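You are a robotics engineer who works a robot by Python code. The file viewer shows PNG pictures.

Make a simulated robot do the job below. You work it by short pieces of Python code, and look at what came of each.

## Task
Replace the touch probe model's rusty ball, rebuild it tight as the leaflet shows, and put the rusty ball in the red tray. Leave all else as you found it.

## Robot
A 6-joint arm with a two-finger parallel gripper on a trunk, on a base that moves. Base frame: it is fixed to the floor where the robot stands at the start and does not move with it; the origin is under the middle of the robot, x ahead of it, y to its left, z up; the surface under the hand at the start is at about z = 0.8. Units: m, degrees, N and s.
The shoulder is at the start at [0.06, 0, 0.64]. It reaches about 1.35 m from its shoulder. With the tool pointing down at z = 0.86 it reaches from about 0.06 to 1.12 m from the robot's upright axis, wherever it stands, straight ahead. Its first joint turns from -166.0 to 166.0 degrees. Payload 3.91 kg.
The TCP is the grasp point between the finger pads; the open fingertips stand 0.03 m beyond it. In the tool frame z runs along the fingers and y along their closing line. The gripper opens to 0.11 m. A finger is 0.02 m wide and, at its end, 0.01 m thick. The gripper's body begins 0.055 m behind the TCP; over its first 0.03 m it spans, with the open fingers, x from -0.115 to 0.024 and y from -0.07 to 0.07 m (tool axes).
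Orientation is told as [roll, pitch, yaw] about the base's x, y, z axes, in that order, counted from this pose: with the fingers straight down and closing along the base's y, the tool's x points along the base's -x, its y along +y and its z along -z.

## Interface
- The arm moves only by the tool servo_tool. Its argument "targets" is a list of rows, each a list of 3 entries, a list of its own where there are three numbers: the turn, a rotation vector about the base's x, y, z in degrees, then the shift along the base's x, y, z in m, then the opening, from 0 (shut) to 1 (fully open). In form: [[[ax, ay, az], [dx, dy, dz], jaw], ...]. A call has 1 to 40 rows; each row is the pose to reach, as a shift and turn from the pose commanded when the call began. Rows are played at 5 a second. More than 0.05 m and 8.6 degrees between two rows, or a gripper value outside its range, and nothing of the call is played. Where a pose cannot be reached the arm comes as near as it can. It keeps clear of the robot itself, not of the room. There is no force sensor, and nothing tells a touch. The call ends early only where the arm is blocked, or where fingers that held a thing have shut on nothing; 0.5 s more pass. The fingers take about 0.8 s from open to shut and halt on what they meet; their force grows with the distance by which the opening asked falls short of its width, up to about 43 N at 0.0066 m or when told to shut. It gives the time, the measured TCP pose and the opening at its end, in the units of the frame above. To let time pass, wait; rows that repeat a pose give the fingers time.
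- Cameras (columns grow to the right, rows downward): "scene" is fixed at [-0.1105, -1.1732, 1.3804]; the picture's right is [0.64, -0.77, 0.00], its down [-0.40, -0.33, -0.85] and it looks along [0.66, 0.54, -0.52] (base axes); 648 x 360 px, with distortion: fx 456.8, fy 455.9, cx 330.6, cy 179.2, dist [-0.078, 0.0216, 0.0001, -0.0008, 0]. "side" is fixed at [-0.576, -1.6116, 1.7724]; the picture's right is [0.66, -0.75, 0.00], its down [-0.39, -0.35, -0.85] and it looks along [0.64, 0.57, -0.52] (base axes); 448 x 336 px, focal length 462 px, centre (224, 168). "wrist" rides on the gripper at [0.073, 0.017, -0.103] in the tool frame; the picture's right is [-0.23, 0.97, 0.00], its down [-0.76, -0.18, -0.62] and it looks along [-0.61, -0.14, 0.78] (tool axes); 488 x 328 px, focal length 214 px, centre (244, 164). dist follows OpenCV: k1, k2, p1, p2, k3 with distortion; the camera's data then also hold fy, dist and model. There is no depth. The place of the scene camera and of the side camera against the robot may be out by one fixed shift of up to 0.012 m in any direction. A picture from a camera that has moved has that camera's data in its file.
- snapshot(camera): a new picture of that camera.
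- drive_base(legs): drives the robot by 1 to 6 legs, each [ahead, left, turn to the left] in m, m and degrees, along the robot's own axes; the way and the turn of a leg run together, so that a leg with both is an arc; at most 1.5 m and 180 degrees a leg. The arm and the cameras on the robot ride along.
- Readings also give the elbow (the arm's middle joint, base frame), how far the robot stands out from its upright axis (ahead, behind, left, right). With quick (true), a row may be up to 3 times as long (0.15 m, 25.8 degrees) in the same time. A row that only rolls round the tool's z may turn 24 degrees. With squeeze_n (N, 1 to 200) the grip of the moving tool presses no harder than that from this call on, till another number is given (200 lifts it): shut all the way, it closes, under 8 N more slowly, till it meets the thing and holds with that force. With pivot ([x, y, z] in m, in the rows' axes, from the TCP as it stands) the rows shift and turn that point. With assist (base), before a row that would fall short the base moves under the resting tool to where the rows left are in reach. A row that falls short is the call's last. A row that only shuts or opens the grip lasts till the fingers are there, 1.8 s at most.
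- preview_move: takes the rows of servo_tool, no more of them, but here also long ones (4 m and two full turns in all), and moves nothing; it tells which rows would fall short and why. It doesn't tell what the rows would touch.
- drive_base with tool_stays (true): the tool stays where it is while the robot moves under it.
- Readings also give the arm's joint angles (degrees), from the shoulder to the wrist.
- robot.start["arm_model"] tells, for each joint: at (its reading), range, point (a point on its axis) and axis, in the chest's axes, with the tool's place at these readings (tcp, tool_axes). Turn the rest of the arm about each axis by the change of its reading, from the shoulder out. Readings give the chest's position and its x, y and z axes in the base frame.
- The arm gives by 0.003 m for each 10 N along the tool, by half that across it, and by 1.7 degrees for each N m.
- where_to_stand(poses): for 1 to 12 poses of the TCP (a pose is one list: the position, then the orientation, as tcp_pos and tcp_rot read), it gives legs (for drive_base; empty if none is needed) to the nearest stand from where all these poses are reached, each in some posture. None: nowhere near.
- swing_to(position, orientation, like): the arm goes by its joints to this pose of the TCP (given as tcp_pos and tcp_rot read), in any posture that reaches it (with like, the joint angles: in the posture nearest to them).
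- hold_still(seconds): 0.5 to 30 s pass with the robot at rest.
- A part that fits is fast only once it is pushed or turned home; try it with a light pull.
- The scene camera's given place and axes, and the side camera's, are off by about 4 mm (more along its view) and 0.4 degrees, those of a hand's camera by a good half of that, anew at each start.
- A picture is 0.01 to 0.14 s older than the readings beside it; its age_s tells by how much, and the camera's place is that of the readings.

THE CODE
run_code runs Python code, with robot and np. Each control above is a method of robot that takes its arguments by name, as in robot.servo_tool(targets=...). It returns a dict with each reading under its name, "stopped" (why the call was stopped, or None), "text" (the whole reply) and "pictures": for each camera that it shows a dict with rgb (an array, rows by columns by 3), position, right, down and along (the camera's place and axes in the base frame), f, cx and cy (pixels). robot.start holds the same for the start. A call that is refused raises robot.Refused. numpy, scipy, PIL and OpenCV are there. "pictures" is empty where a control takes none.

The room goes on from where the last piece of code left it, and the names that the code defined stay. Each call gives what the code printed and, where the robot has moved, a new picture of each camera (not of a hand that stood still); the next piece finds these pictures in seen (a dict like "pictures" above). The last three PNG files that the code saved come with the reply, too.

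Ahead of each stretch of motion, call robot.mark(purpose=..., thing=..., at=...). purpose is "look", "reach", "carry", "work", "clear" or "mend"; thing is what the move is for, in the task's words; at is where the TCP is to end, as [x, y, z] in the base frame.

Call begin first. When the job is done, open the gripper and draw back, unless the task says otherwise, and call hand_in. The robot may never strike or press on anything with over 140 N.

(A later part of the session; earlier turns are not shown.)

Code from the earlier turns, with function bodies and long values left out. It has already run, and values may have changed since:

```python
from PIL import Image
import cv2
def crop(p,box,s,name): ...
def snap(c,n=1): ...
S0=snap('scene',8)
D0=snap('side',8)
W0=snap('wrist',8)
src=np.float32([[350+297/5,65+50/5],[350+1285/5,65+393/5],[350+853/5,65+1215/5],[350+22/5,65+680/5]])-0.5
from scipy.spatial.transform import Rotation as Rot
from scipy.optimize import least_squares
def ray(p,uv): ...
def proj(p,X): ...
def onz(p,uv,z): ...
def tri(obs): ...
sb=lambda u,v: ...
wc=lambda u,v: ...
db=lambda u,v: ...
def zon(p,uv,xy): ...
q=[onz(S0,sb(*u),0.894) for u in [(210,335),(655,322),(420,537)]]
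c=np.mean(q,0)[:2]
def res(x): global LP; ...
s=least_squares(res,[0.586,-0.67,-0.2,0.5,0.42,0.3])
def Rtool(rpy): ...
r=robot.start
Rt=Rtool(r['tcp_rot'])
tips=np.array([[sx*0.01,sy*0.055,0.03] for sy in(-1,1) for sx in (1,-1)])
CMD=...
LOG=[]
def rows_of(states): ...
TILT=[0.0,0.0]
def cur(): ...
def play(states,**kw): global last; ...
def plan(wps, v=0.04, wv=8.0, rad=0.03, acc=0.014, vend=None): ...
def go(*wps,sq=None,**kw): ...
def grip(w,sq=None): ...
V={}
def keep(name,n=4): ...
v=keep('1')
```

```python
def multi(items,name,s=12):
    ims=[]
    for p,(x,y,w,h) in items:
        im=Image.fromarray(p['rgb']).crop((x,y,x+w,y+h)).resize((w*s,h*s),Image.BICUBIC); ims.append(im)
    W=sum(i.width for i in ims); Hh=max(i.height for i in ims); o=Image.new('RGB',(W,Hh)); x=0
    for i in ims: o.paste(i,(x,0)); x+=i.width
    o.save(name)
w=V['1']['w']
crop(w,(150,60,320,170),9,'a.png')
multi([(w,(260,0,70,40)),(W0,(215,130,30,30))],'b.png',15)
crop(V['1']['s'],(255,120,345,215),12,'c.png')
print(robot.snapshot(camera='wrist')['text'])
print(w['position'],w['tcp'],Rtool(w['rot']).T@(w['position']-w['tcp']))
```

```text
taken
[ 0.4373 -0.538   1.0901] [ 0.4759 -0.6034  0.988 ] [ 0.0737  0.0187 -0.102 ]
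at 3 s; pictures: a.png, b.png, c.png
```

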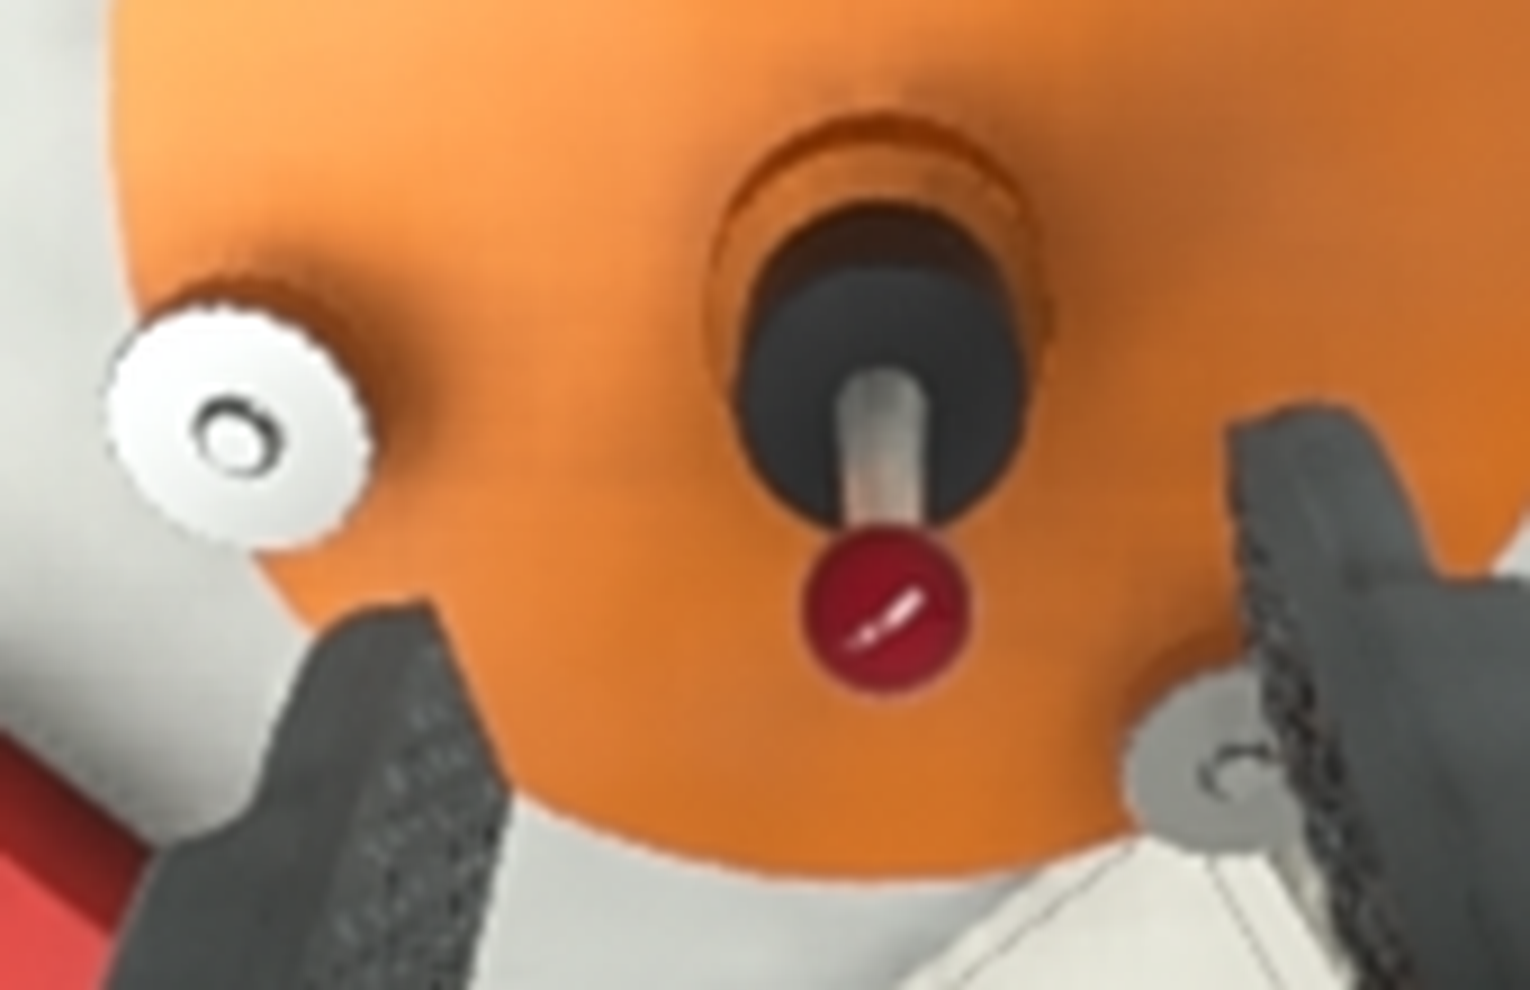

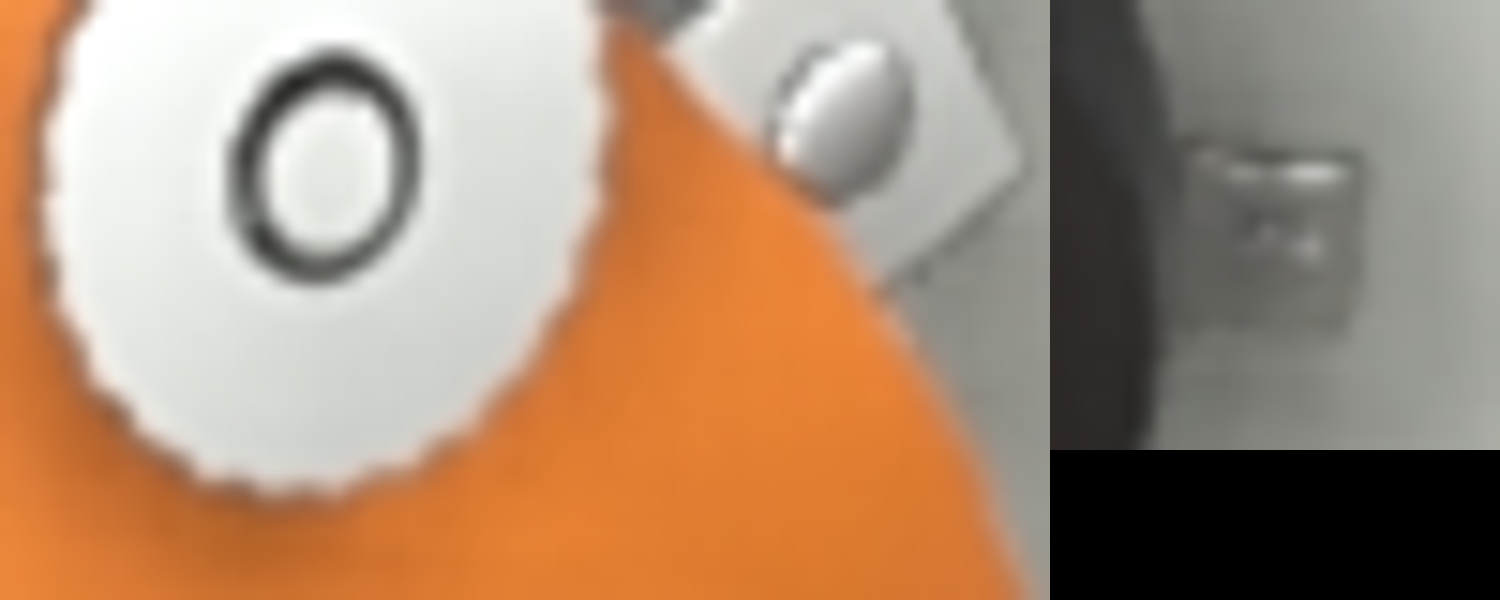

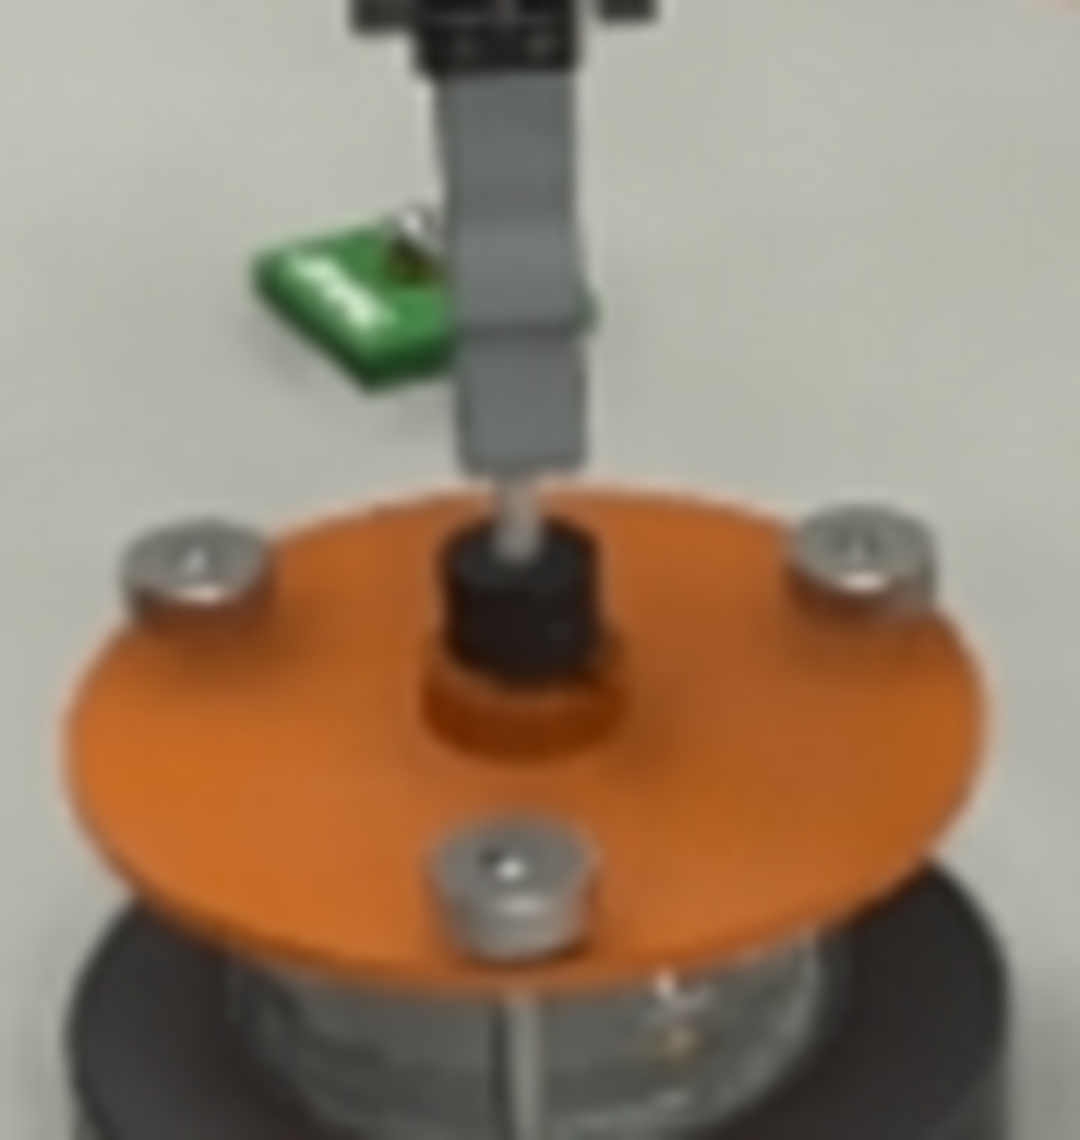

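```python
for k in V:
    w=V[k]['w']; Rt=Rtool(w['rot']); print(Rt.T@np.c_[w['right'],w['down'],w['along']])
def orth(M): u,_,vt=np.linalg.svd(M); return u@vt
RC0=orth(np.mean([Rtool(V[k]['w']['rot']).T@np.c_[V[k]['w']['right'],V[k]['w']['down'],V[k]['w']['along']] for k in V],0)); TC0=np.array([0.0732,0.0174,-0.103])
def mkcam(p,R,t): q=dict(p); q.update(position=np.array(t),right=R[:,0],down=R[:,1],along=R[:,2]); return q
camR=lambda p: orth(np.c_[p['right'],p['down'],p['along']])
E=lambda v: Rot.from_rotvec(np.array(v),degrees=True).as_matrix()
def toolpose(w):
    R=camR(w)@RC0.T; return R, w['position']-R@TC0
OBS={'0':dict(C=(104.3,157.2),A=(198.75,164.0),tab=(229.7,146.3)),
     '1':dict(C=(176.6,108.4),B=(287.6,145.6),A=(281.5,11.1),ruby=(248.6,127.8),tab=(316.2,8.1))}
SOBS=dict(A=(255+198/12,120+562/12),B=(255+860/12,120+547/12),C=(255+513/12,120+866/12),ruby=sb(418,195),tab2=sb(625,888))
FOBS=[((1,-0.055),(165.0,133.5)),((-1,-0.055),(176.2,154.5)),((1,0.055),(324.7,98.7)),((-1,0.055),(325,125)),((1,-0.03),(198,126.7)),((-1,-0.03),(207.1,147.8)),((1,0.03),(286.1,107.2))]
SF=[('0',(0,-0.064,0.03),(150+407/5,20+621/5)),('1',(0,-0.039,0.03),(255+523/12,120+476/12))]
def mpts(m):
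    cx,cy,zn,rr,th,zr,zt,rt=m; d=lambda a,r,z:np.array([cx+r*np.cos(np.radians(th+a)),cy+r*np.sin(np.radians(th+a)),z])
    return dict(B=d(0,rr,zn),A=d(120,rr,zn),C=d(240,rr,zn),ruby=d(0,0,zr),tab=d(90,rt,zt),tab2=d(-90,rt,zt))
def BA():
    ks=list(OBS)
    def f(x,fin=False):
        global RC,TC,SC,M,MP,TP
        M=x[:8]; MP=mpts(M); RC=E(x[8:11])@RC0; TC=TC0+x[11:14]/1000
        SC=mkcam(S0,E(x[14:17])@camR(S0),S0['position']+x[17:20]/1000); hw=0.01+x[20]/1000
        r=[x[8:11]/0.2,x[11:14]/2,x[14:17]/0.35,x[17:20]/7,[x[20]/0.5]]; TP={}
        for i,k in enumerate(ks):
            e=x[21+6*i:27+6*i]; R,t=toolpose(V[k]['w']); R=E(e[:3])@R; t=t+e[3:]/1000; TP[k]=(R,t); r+=[e[:3]/0.1,e[3:]/0.6]
            c=mkcam(W0,R@RC,t+R@TC)
            for n,uv in OBS[k].items():
                r.append((proj(c,MP[n])[0]-uv)/0.3)
                if fin: print(k,n,np.round(r[-1]*0.3,2),end=';')
            if fin: print('\n',k,'pose corr',np.round(e,2),'true-cmd',np.round((t-V[k]['w']['cmd'][:3])*1000,1))
        c=mkcam(W0,RC,TC)
        for (sx,y),uv in FOBS:
            r.append((proj(c,[sx*hw,y,0.03])[0]-uv)/0.4)
            if fin: print(np.round(r[-1]*0.4,2),end='')
        for n,uv in SOBS.items():
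            r.append((proj(SC,MP[n])[0]-uv)/0.3)
            if fin: print(n,np.round(r[-1]*0.3,2),end='')
        for k,X,uv in SF:
            r.append((proj(SC,TP[k][0]@X+TP[k][1])[0]-uv)/0.4)
            if fin: print(np.round(r[-1]*0.4,2),end='')
        return np.concatenate(r)
    x0=np.r_[0.479,-0.603,0.894,0.069,-18,0.952,0.803,0.1,np.zeros(13+6*len(ks))]
    s=least_squares(f,x0,x_scale='jac'); f(s.x,True); sd=np.sqrt(np.diag(np.linalg.inv(s.jac.T@s.jac)))
    print('\nmodel',M,'sd',sd[:8],'\nhand',s.x[8:14],'scene',s.x[14:21]); print(MP)
BA()
```

```text
[[-0.2272 -0.761  -0.6077]
 [ 0.9739 -0.1781 -0.141 ]
 [-0.0009 -0.6238  0.7816]]
[[-0.2304 -0.7605 -0.6071]
 [ 0.9731 -0.1806 -0.143 ]
 [-0.0008 -0.6237  0.7816]]
0 C [-0.04 -0.06];0 A [-0.24  0.27];0 tab [0.14 0.07];
 0 pose corr [-0.02 -0.04 -0.05 -0.58 -0.3   0.09] true-cmd [-0.3 -0.1  0.6]
1 C [-0.08 -0.11];1 B [ 0.2  -0.31];1 A [ 0.2  -0.01];1 ruby [-0.1   0.21];1 tab [-0.13  0.03];
 1 pose corr [ 0.04  0.02  0.01  0.52  0.24 -0.08] true-cmd [-1.8  0.7  1.9]
[-0.01 -0.03][ 0.04 -0.06][0.22 0.11][-0.1  -0.26][ 0.33 -0.46][0.33 0.41][-0.72  0.18]A [-0.17  0.03]B [-0.09  0.01]C [-0.15  0.05]ruby [0.04 0.32]tab2 [ 0.23 -0.04][ 0.74 -0.65][-0.51 -0.02]
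model [  0.4792  -0.5996   0.8992   0.0676 -18.8536   0.9565   0.8024   0.0959] sd [0.0006 0.0006 0.0008 0.0003 0.1651 0.0008 0.0013 0.0005] 
hand [ 0.0931 -0.0411  0.0413 -1.1041 -0.1719  1.4686] scene [ 0.3307  0.2542 -0.1671  8.3344  8.7118 -1.0705 -0.5853]
{'B': array([ 0.5432, -0.6215,  0.8992]), 'A': array([ 0.4661, -0.5333,  0.8992]), 'C': array([ 0.4283, -0.6442,  0.8992]), 'ruby': array([ 0.4792, -0.5996,  0.9565]), 'tab': array([ 0.5102, -0.5089,  0.8024]), 'tab2': array([ 0.4482, -0.6904,  0.8024])}
at 3 s; pictures: none, as the robot has not moved
```

```python
robot.mark(purpose='reach',thing='stylus of the touch probe model',at=[0.4792,-0.5996,0.933])
go([0.4805,-0.6002,0.932,-45,0.046])
v=keep('2'); w=v['w']; R,t=toolpose(w); print(t,(t-CMD['p'])*1000)
def wcam(w): R,t=toolpose(w); return mkcam(w,R@RC,t+R@TC)
print({n:proj(wcam(w),X)[0] for n,X in MP.items()})
crop(w,(120,0,360,200),6,'a.png'); crop(v['s'],(255,120,345,215),10,'b.png')
```

```text
t 4.4 cmd [  0.4805  -0.6002   0.932  -45.       0.046 ] err mm [-0.9  0.7  0.9] rot [-0.2, 0.2, -45.0] open 0.0474 j6 -10.0
[ 0.4778 -0.5998  0.9331] [-2.6677  0.4481  1.0701]
{'B': array([294.9943, 181.626 ]), 'A': array([291.624 ,  21.2191]), 'C': array([156.202 , 140.2456]), 'ruby': array([245.8074, 182.921 ]), 'tab': array([329.445 ,  14.2192]), 'tab2': array([185.8536, 132.9437])}
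at 4 s; pictures: scene, wrist, side, a.png, b.png
```

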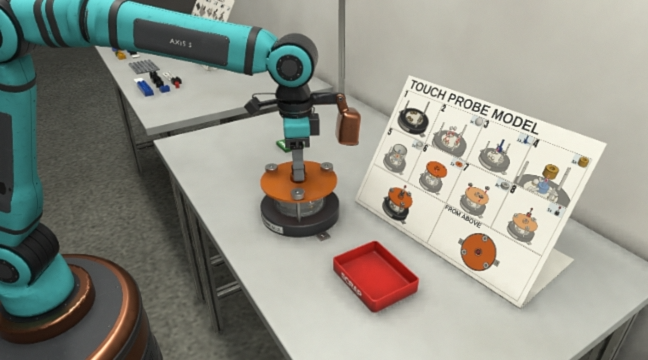

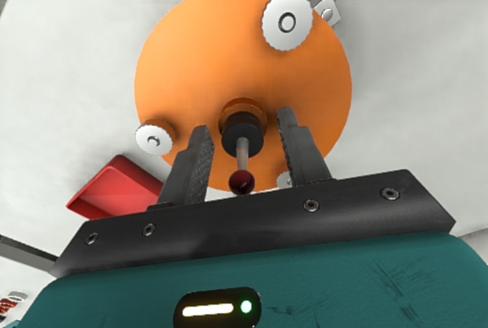

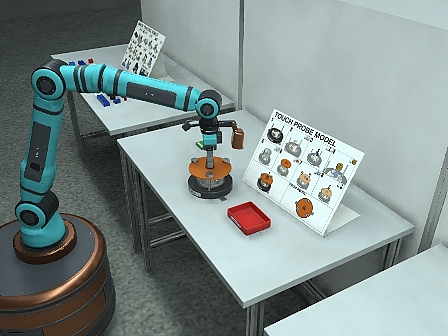

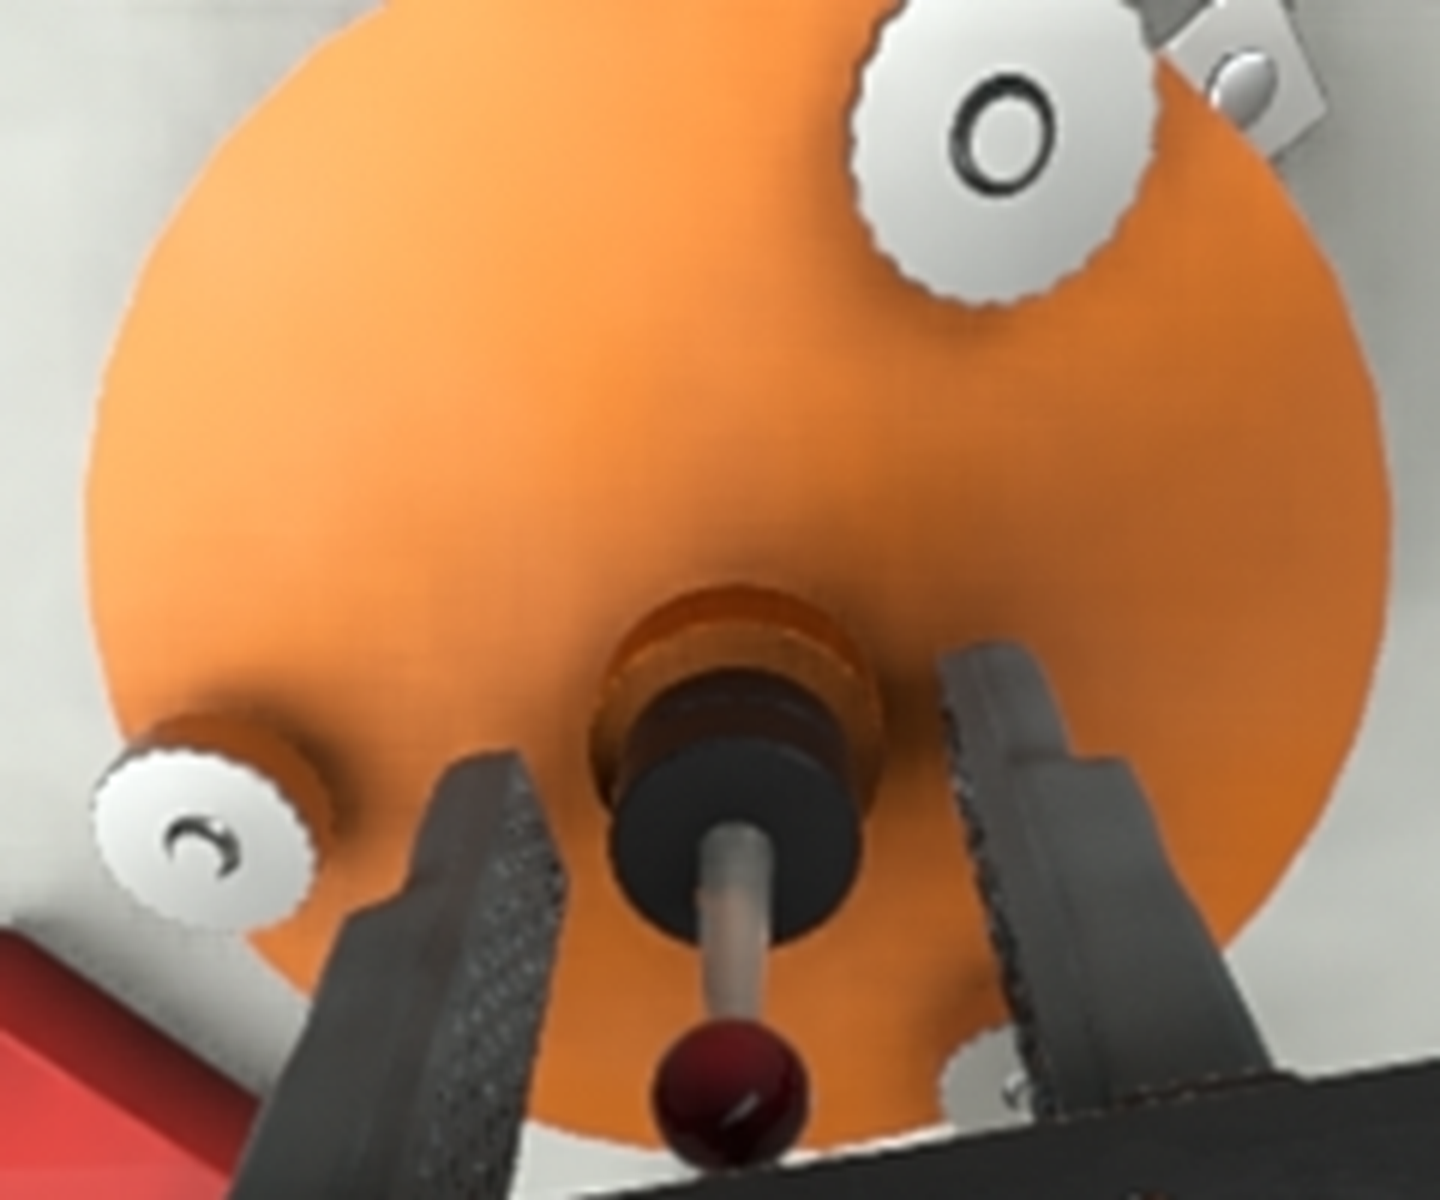

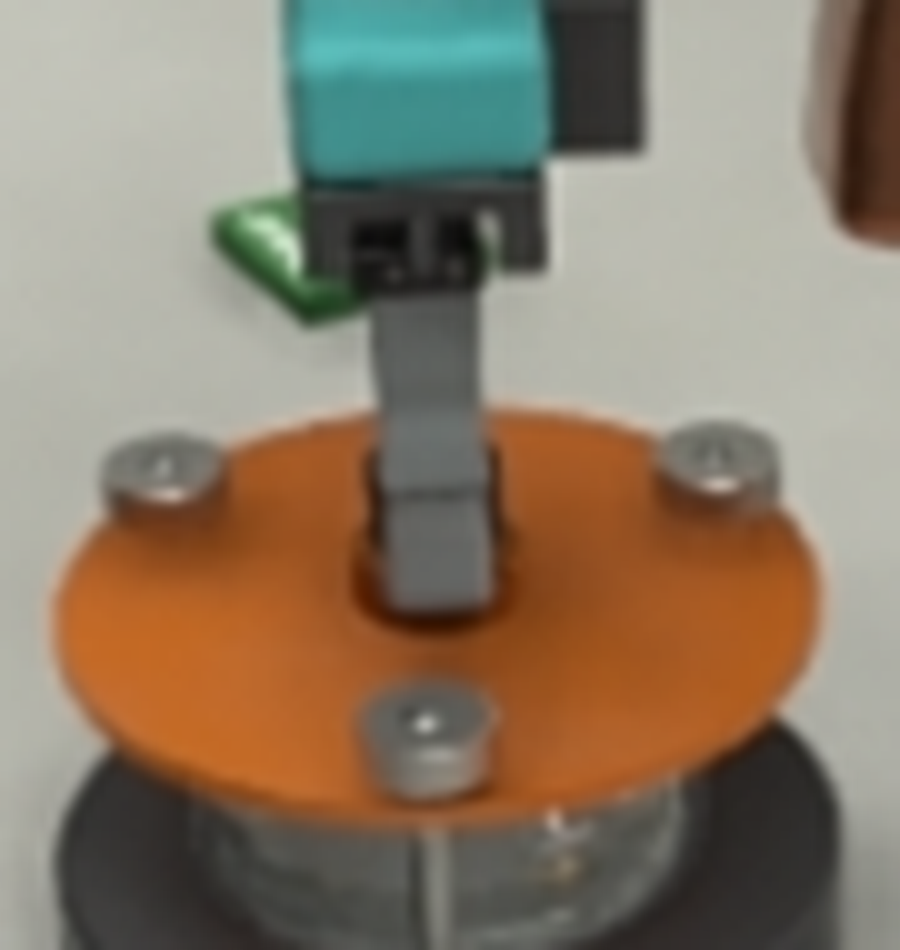

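```python
OBS['2']=dict(A=(120+1003/6,136/6),C=(120+203/6,846/6),ruby=(120+731/6,1096/6),tab=(120+1243/6,87/6))
FOBS+=[((1,-0.0237),(120+516/6,749/6)),((-1,-0.0237),(120+570/6,877/6)),((1,0.0237),(120+938/6,656/6))]
SF+=[('2',(0,-0.0327,0.03),(255+441/10,120+612/10))]
def BA(verbose=True):
    ks=list(OBS)
    def f(x,fin=False):
        global RC,TC,SC,M,MP,TP,OFF
        M=x[:8]; MP=mpts(M); RC=E(x[8:11])@RC0; TC=TC0+x[11:14]/1000
        SC=mkcam(S0,E(x[14:17])@camR(S0),S0['position']+x[17:20]/1000); hw=0.01+x[20]/1000; OFF=x[21:24]/1000
        r=[x[8:11]/0.2,x[11:14]/2,x[14:17]/0.35,x[17:20]/7,[x[20]/0.5],x[21:24]/2]; TP={}
        for i,k in enumerate(ks):
            w=V[k]['w']; e=x[24+6*i:30+6*i]; R,t=toolpose(w); R=E(e[:3])@R; t=t+e[3:]/1000; TP[k]=(R,t)
            r+=[e[:3]/0.15,e[3:]/1.2,(t-w['tcp'])/0.0012,Rot.from_matrix(R@Rtool(w['rot']).T).as_rotvec(degrees=True)/0.15,(t-w['cmd'][:3]-OFF)/0.0008]
            c=mkcam(W0,R@RC,t+R@TC)
            for n,uv in OBS[k].items():
                r.append((proj(c,MP[n])[0]-uv)/0.3)
                if fin: print(k,n,np.round(r[-1]*0.3,2),end=';')
            if fin: print('\n',k,'pose corr',np.round(e,2),'true',t,'true-cmd',np.round((t-w['cmd'][:3])*1000,1),'tip',t+R[:,2]*0.03,'z',R[:,2])
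        c=mkcam(W0,RC,TC)
        for (sx,y),uv in FOBS:
            r.append((proj(c,[sx*hw,y,0.03])[0]-uv)/0.4)
            if fin: print(np.round(r[-1]*0.4,2),end='')
        for n,uv in SOBS.items():
            r.append((proj(SC,MP[n])[0]-uv)/0.3)
            if fin: print(n,np.round(r[-1]*0.3,2),end='')
        for k,X,uv in SF:
            r.append((proj(SC,TP[k][0]@X+TP[k][1])[0]-uv)/0.4)
            if fin: print(np.round(r[-1]*0.4,2),end='')
        return np.concatenate(r)
    x0=np.r_[0.479,-0.603,0.894,0.069,-18,0.952,0.803,0.1,np.zeros(16+6*len(ks))]
    s=least_squares(f,x0,x_scale='jac'); f(s.x,verbose); sd=np.sqrt(np.diag(np.linalg.inv(s.jac.T@s.jac)))
    print('\nmodel',M,'sd',sd[:8],'\nhand',s.x[8:14],'scene',s.x[14:21],'off',OFF); print(MP)
BA()
```

```text
0 C [0.12 0.03];0 A [-0.42  0.3 ];0 tab [0.07 0.07];
 0 pose corr [-0.05 -0.08 -0.07 -0.96 -0.86  0.21] true [ 0.3837 -0.4547  1.0128] true-cmd [-0.7 -0.7  0.8] tip [ 0.3837 -0.4546  0.9828] z [-0.0003  0.0009 -1.    ]
1 C [-0.11 -0.04];1 B [ 0.14 -0.24];1 A [0.15 0.14];1 ruby [-0.2   0.01];1 tab [ 0.01 -0.05];
 1 pose corr [ 0.04  0.01  0.05  0.36 -0.55 -0.36] true [ 0.4767 -0.6027  0.9867] true-cmd [-2.  -0.1  1.7] tip [ 0.4766 -0.6027  0.9567] z [-0.0039 -0.0005 -1.    ]
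2 A [ 0.18 -0.22];2 C [ 0.04 -0.09];2 ruby [-0.03  0.19];2 tab [-0.14  0.  ];
 2 pose corr [-0.03 -0.06 -0.08  1.23  0.67  0.1 ] true [ 0.4791 -0.5991  0.9332] true-cmd [-1.4  1.1  1.2] tip [ 0.4789 -0.599   0.9032] z [-0.0067  0.0016 -1.    ]
[-0.1  0. ][-0.1  -0.13][0.2  0.16][-0.11 -0.33][ 0.24 -0.42][0.21 0.34][-0.77  0.23][ 0.9  -0.42][0.4  0.36][-0.66  0.19]A [-0.11  0.03]B [-0.06  0.03]C [-0.07  0.03]ruby [0.13 0.58]tab2 [ 0.31 -0.08][ 0.53 -0.76][-0.42  0.12][-0.5  -0.43]
model [  0.4791  -0.6005   0.8993   0.0675 -18.8246   0.9559   0.8028   0.0958] sd [0.0005 0.0006 0.0007 0.0002 0.1412 0.0007 0.0011 0.0004] 
hand [ 0.1263 -0.0752  0.0479 -1.0988 -0.0435  1.6061] scene [ 0.3069  0.2334 -0.1714  8.7157  9.0346 -1.6565 -0.6359] off [-0.0013  0.0001  0.0011]
{'B': array([ 0.5429, -0.6222,  0.8993]), 'A': array([ 0.466 , -0.5342,  0.8993]), 'C': array([ 0.4282, -0.6449,  0.8993]), 'ruby': array([ 0.4791, -0.6005,  0.9559]), 'tab': array([ 0.51  , -0.5097,  0.8028]), 'tab2': array([ 0.4481, -0.6912,  0.8028])}
at 4 s; pictures: none, as the robot has not moved
```

```python
robot.mark(purpose='reach',thing='stylus of the touch probe model',at=[0.4791,-0.6005,0.933])
play([[0.4806,-0.6013,0.932,-45,0.036],[0.4806,-0.6013,0.932,-45,0.0]],squeeze_n=25)
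v=keep('3')
robot.mark(purpose='work',thing='stylus of the touch probe model',at=[0.4791,-0.6005,0.941])
go([0.4806,-0.6013,0.940,-45,0],v=0.003)
v2=keep('4')
multi([(v['w'],(170,70,140,130)),(v2['w'],(170,70,140,130))],'a.png',6)
multi([(v['s'],(255,135,90,105)),(v2['s'],(255,135,90,105))],'b.png',9)
```

```text
t 5.7 cmd [  0.4806  -0.6013   0.932  -45.       0.    ] err mm [-2.4  1.1  1.7] rot [-0.2, 0.2, -45.0] open 0.027 j6 -10.0
t 6.9 cmd [  0.4806  -0.6013   0.94   -45.       0.    ] err mm [-3.1  1.9  1.5] rot [-0.2, 0.1, -45.0] open 0.027 j6 -10.0
at 7 s; pictures: scene, wrist, side, a.png, b.png
```

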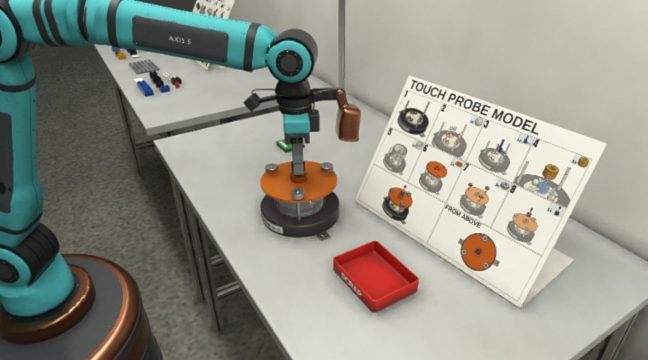

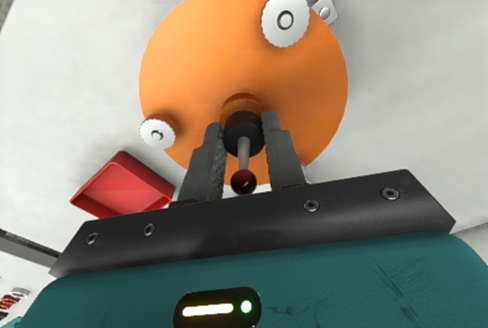

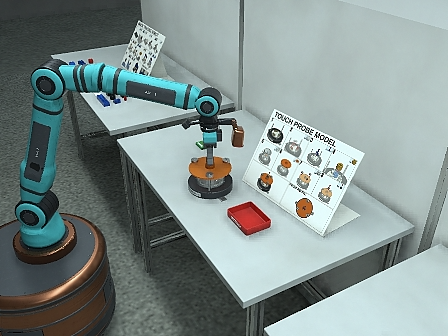

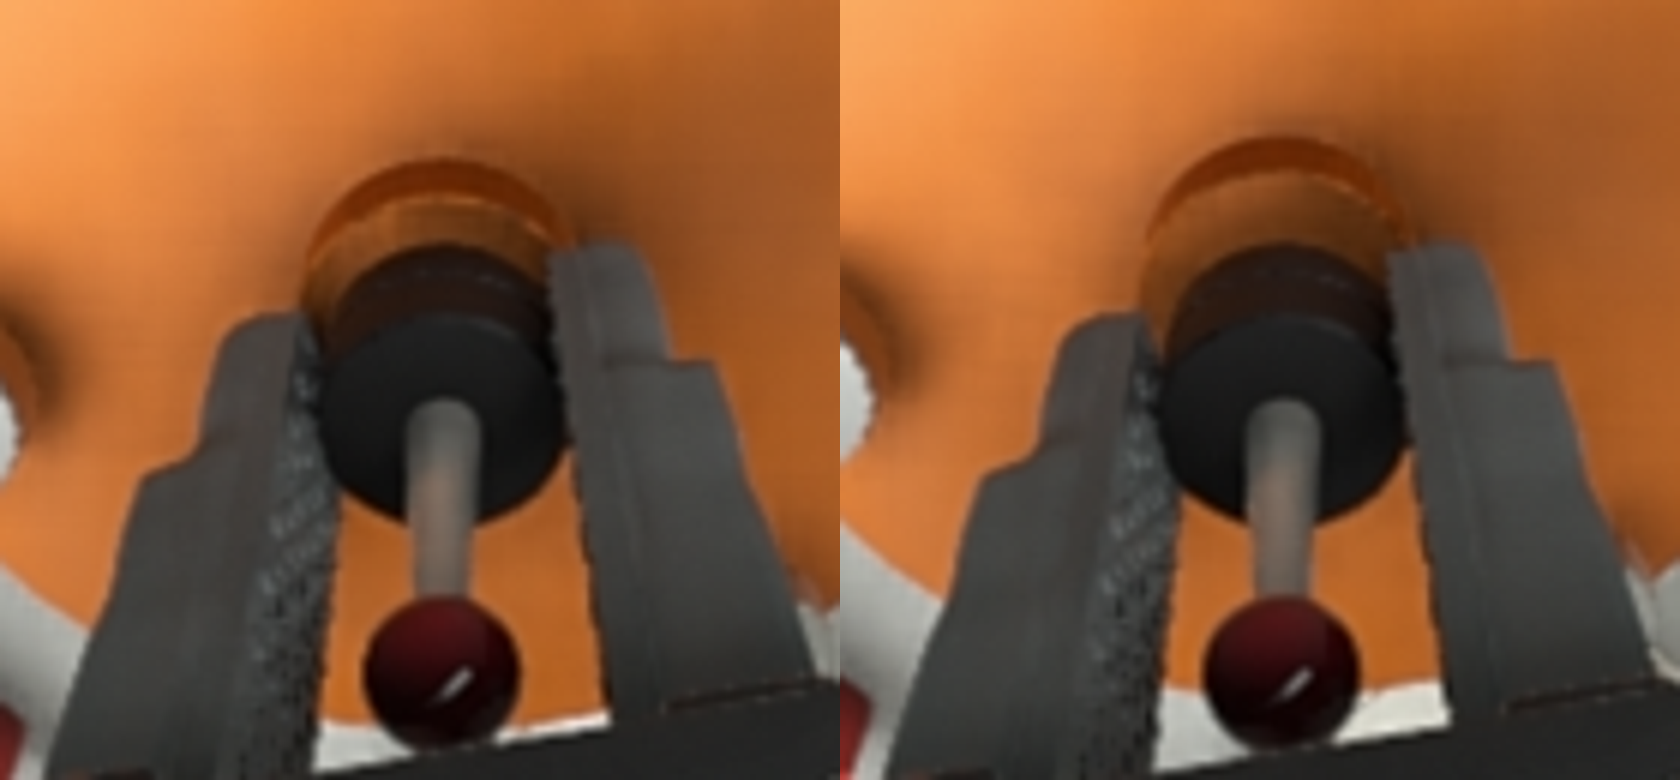

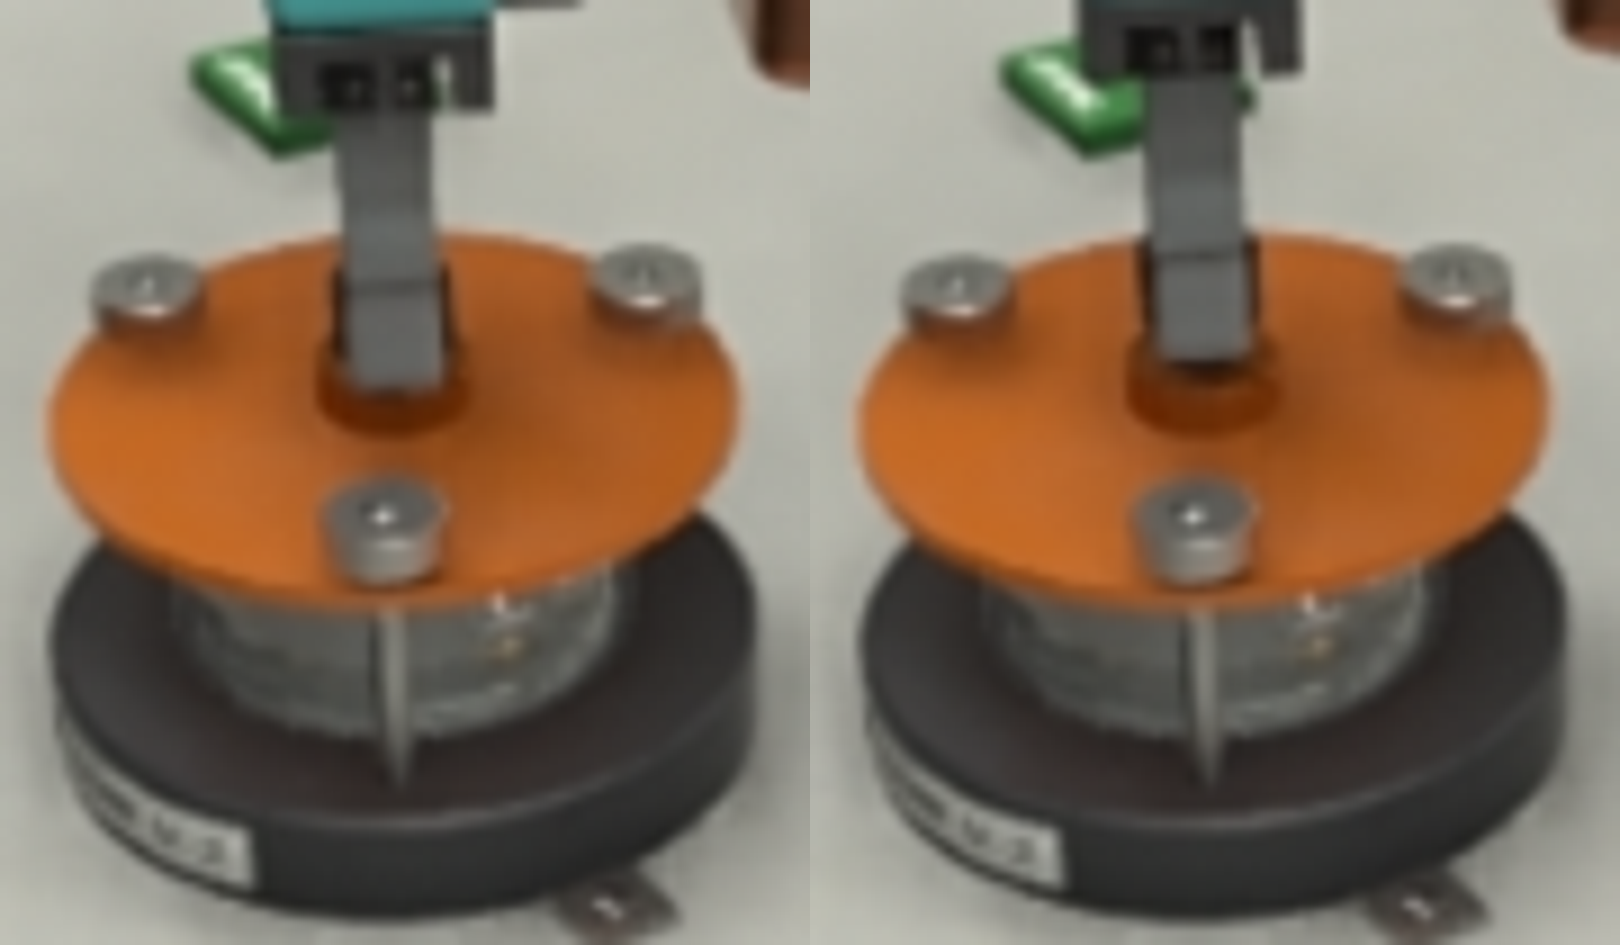

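```python
def dif(a,b,g=6): return dict(rgb=np.clip(128+g*(b['rgb'].astype(int)-a['rgb']),0,255).astype(np.uint8))
def gain(a,g=2): return dict(rgb=np.clip(a['rgb'].astype(float)*g,0,255).astype(np.uint8))
multi([(dif(V['3']['s'],V['4']['s']),(265,160,70,70)),(dif(V['3']['d'],V['4']['d']),(180,145,60,60))],'a.png',12)
multi([(gain(V['3']['s']),(268,185,64,40)),(gain(V['4']['s']),(268,185,64,40))],'b.png',12)
multi([(gain(V['3']['d'],1.5),(190,155,44,40)),(gain(V['4']['d'],1.5),(190,155,44,40))],'c.png',16)
```

```text
at 7 s; pictures: a.png, b.png, c.png
```

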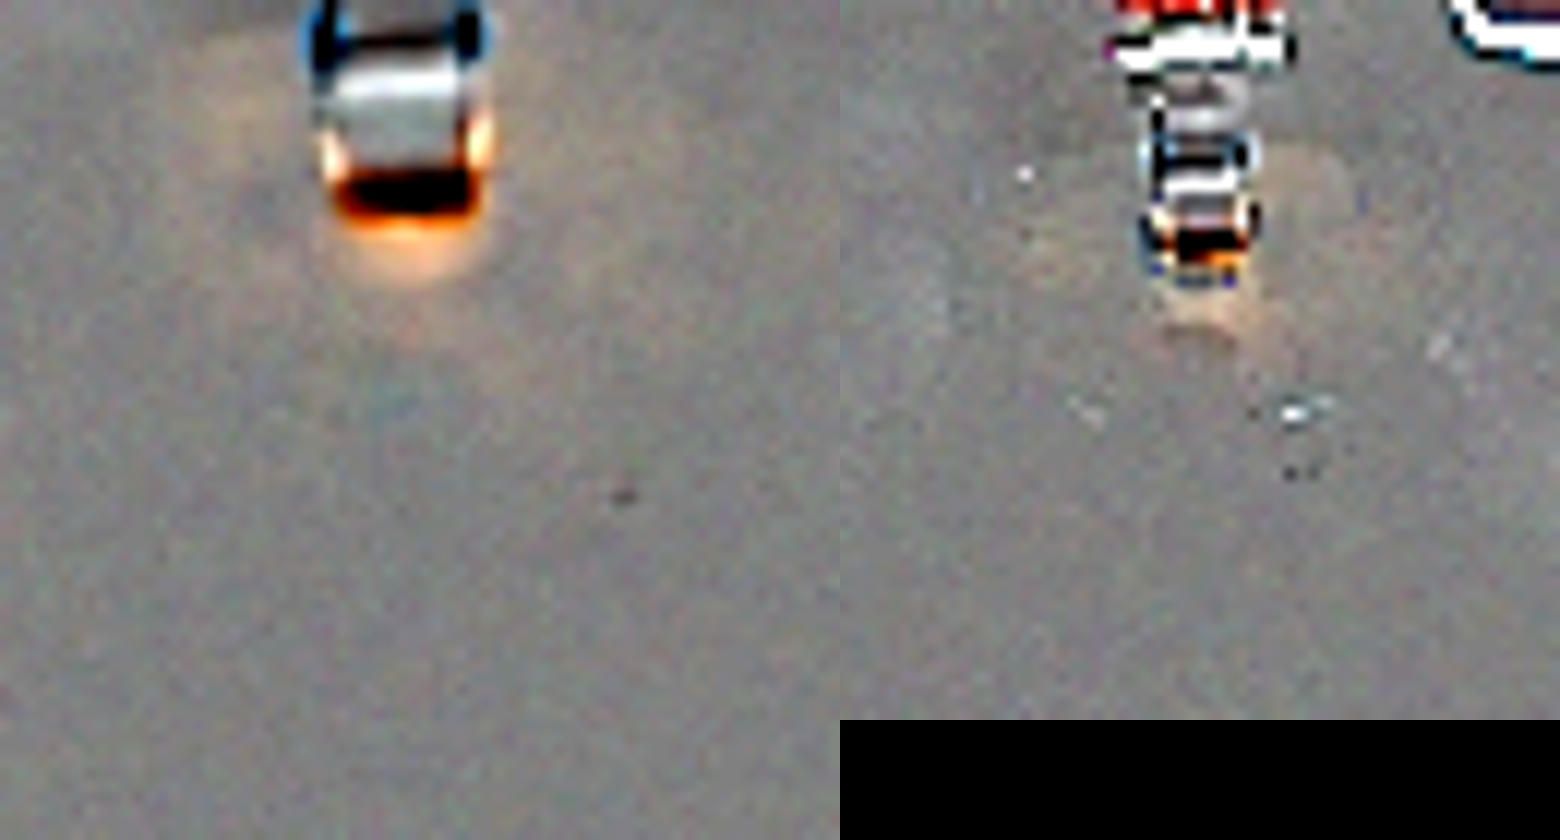

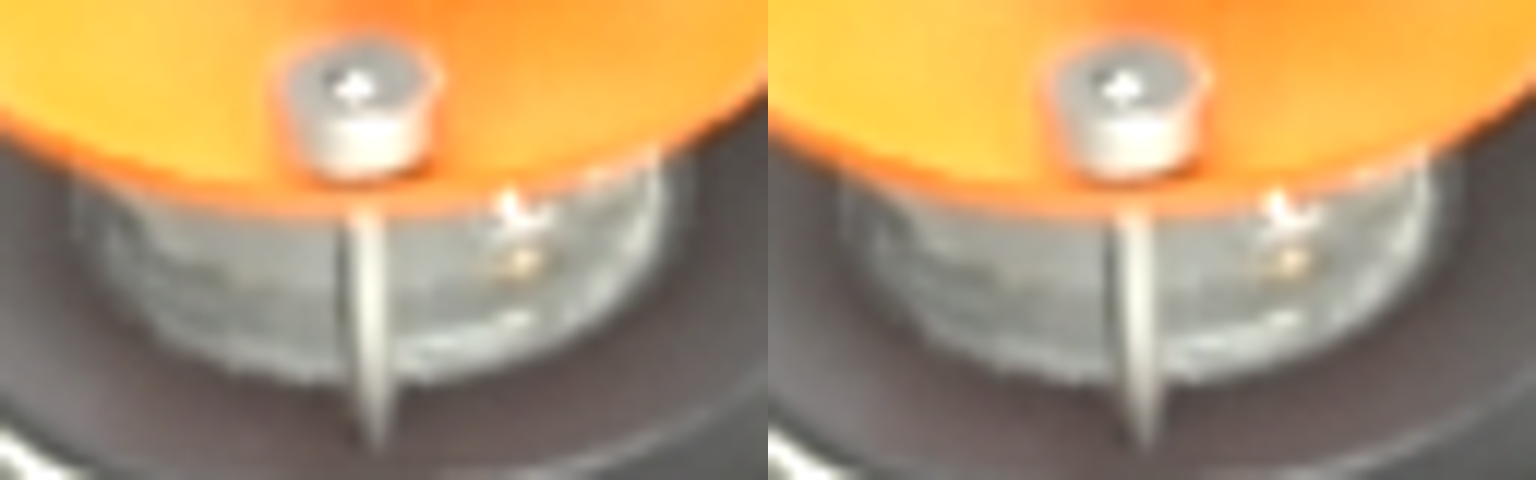

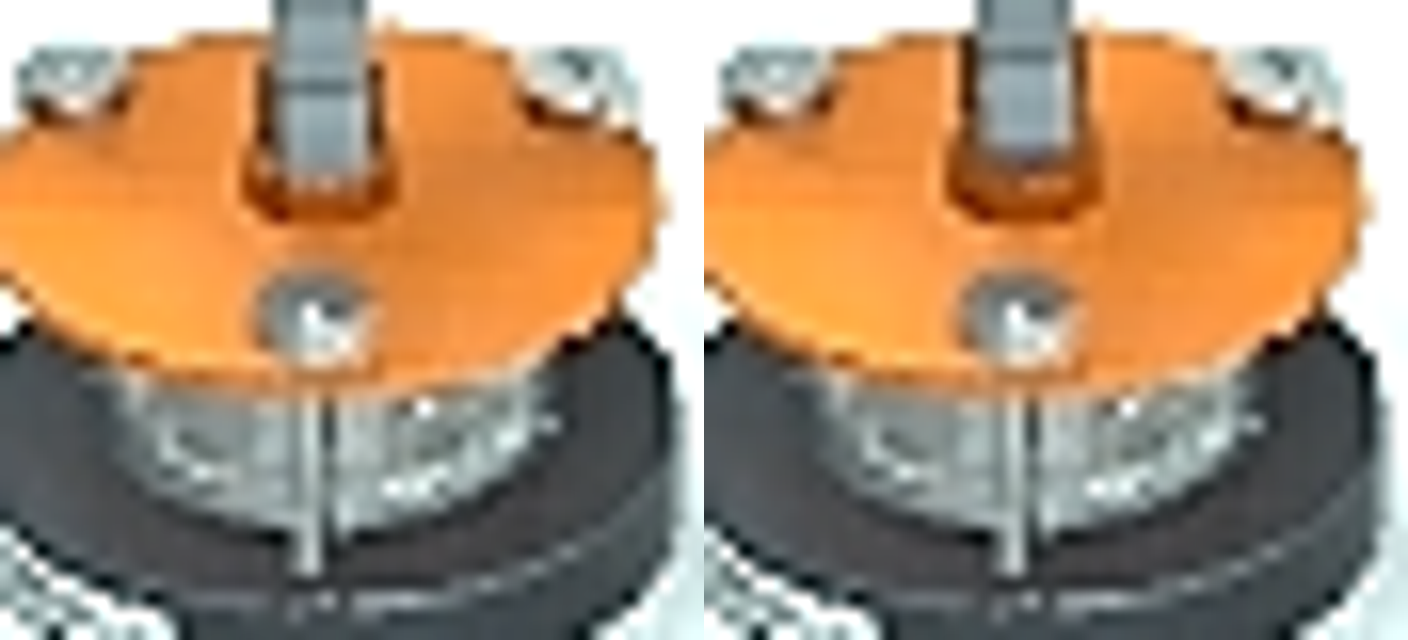

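```python
robot.mark(purpose='work',thing='stylus of the touch probe model',at=[0.4791,-0.6005,0.955])
go([0.4806,-0.6013,0.954,-45,0],v=0.004)
v=V['4'];v2=keep('5')
multi([(v['w'],(170,70,140,130)),(v2['w'],(170,70,140,130))],'a.png',6)
multi([(v['s'],(255,135,90,105)),(v2['s'],(255,135,90,105))],'b.png',9)
```

```text
t 8.1 cmd [  0.4806  -0.6013   0.954  -45.       0.    ] err mm [-2.1  1.7  2.4] rot [-0.2, 0.1, -45.0] open 0.027 j6 -10.1
at 8 s; pictures: scene, wrist, side, a.png, b.png
```

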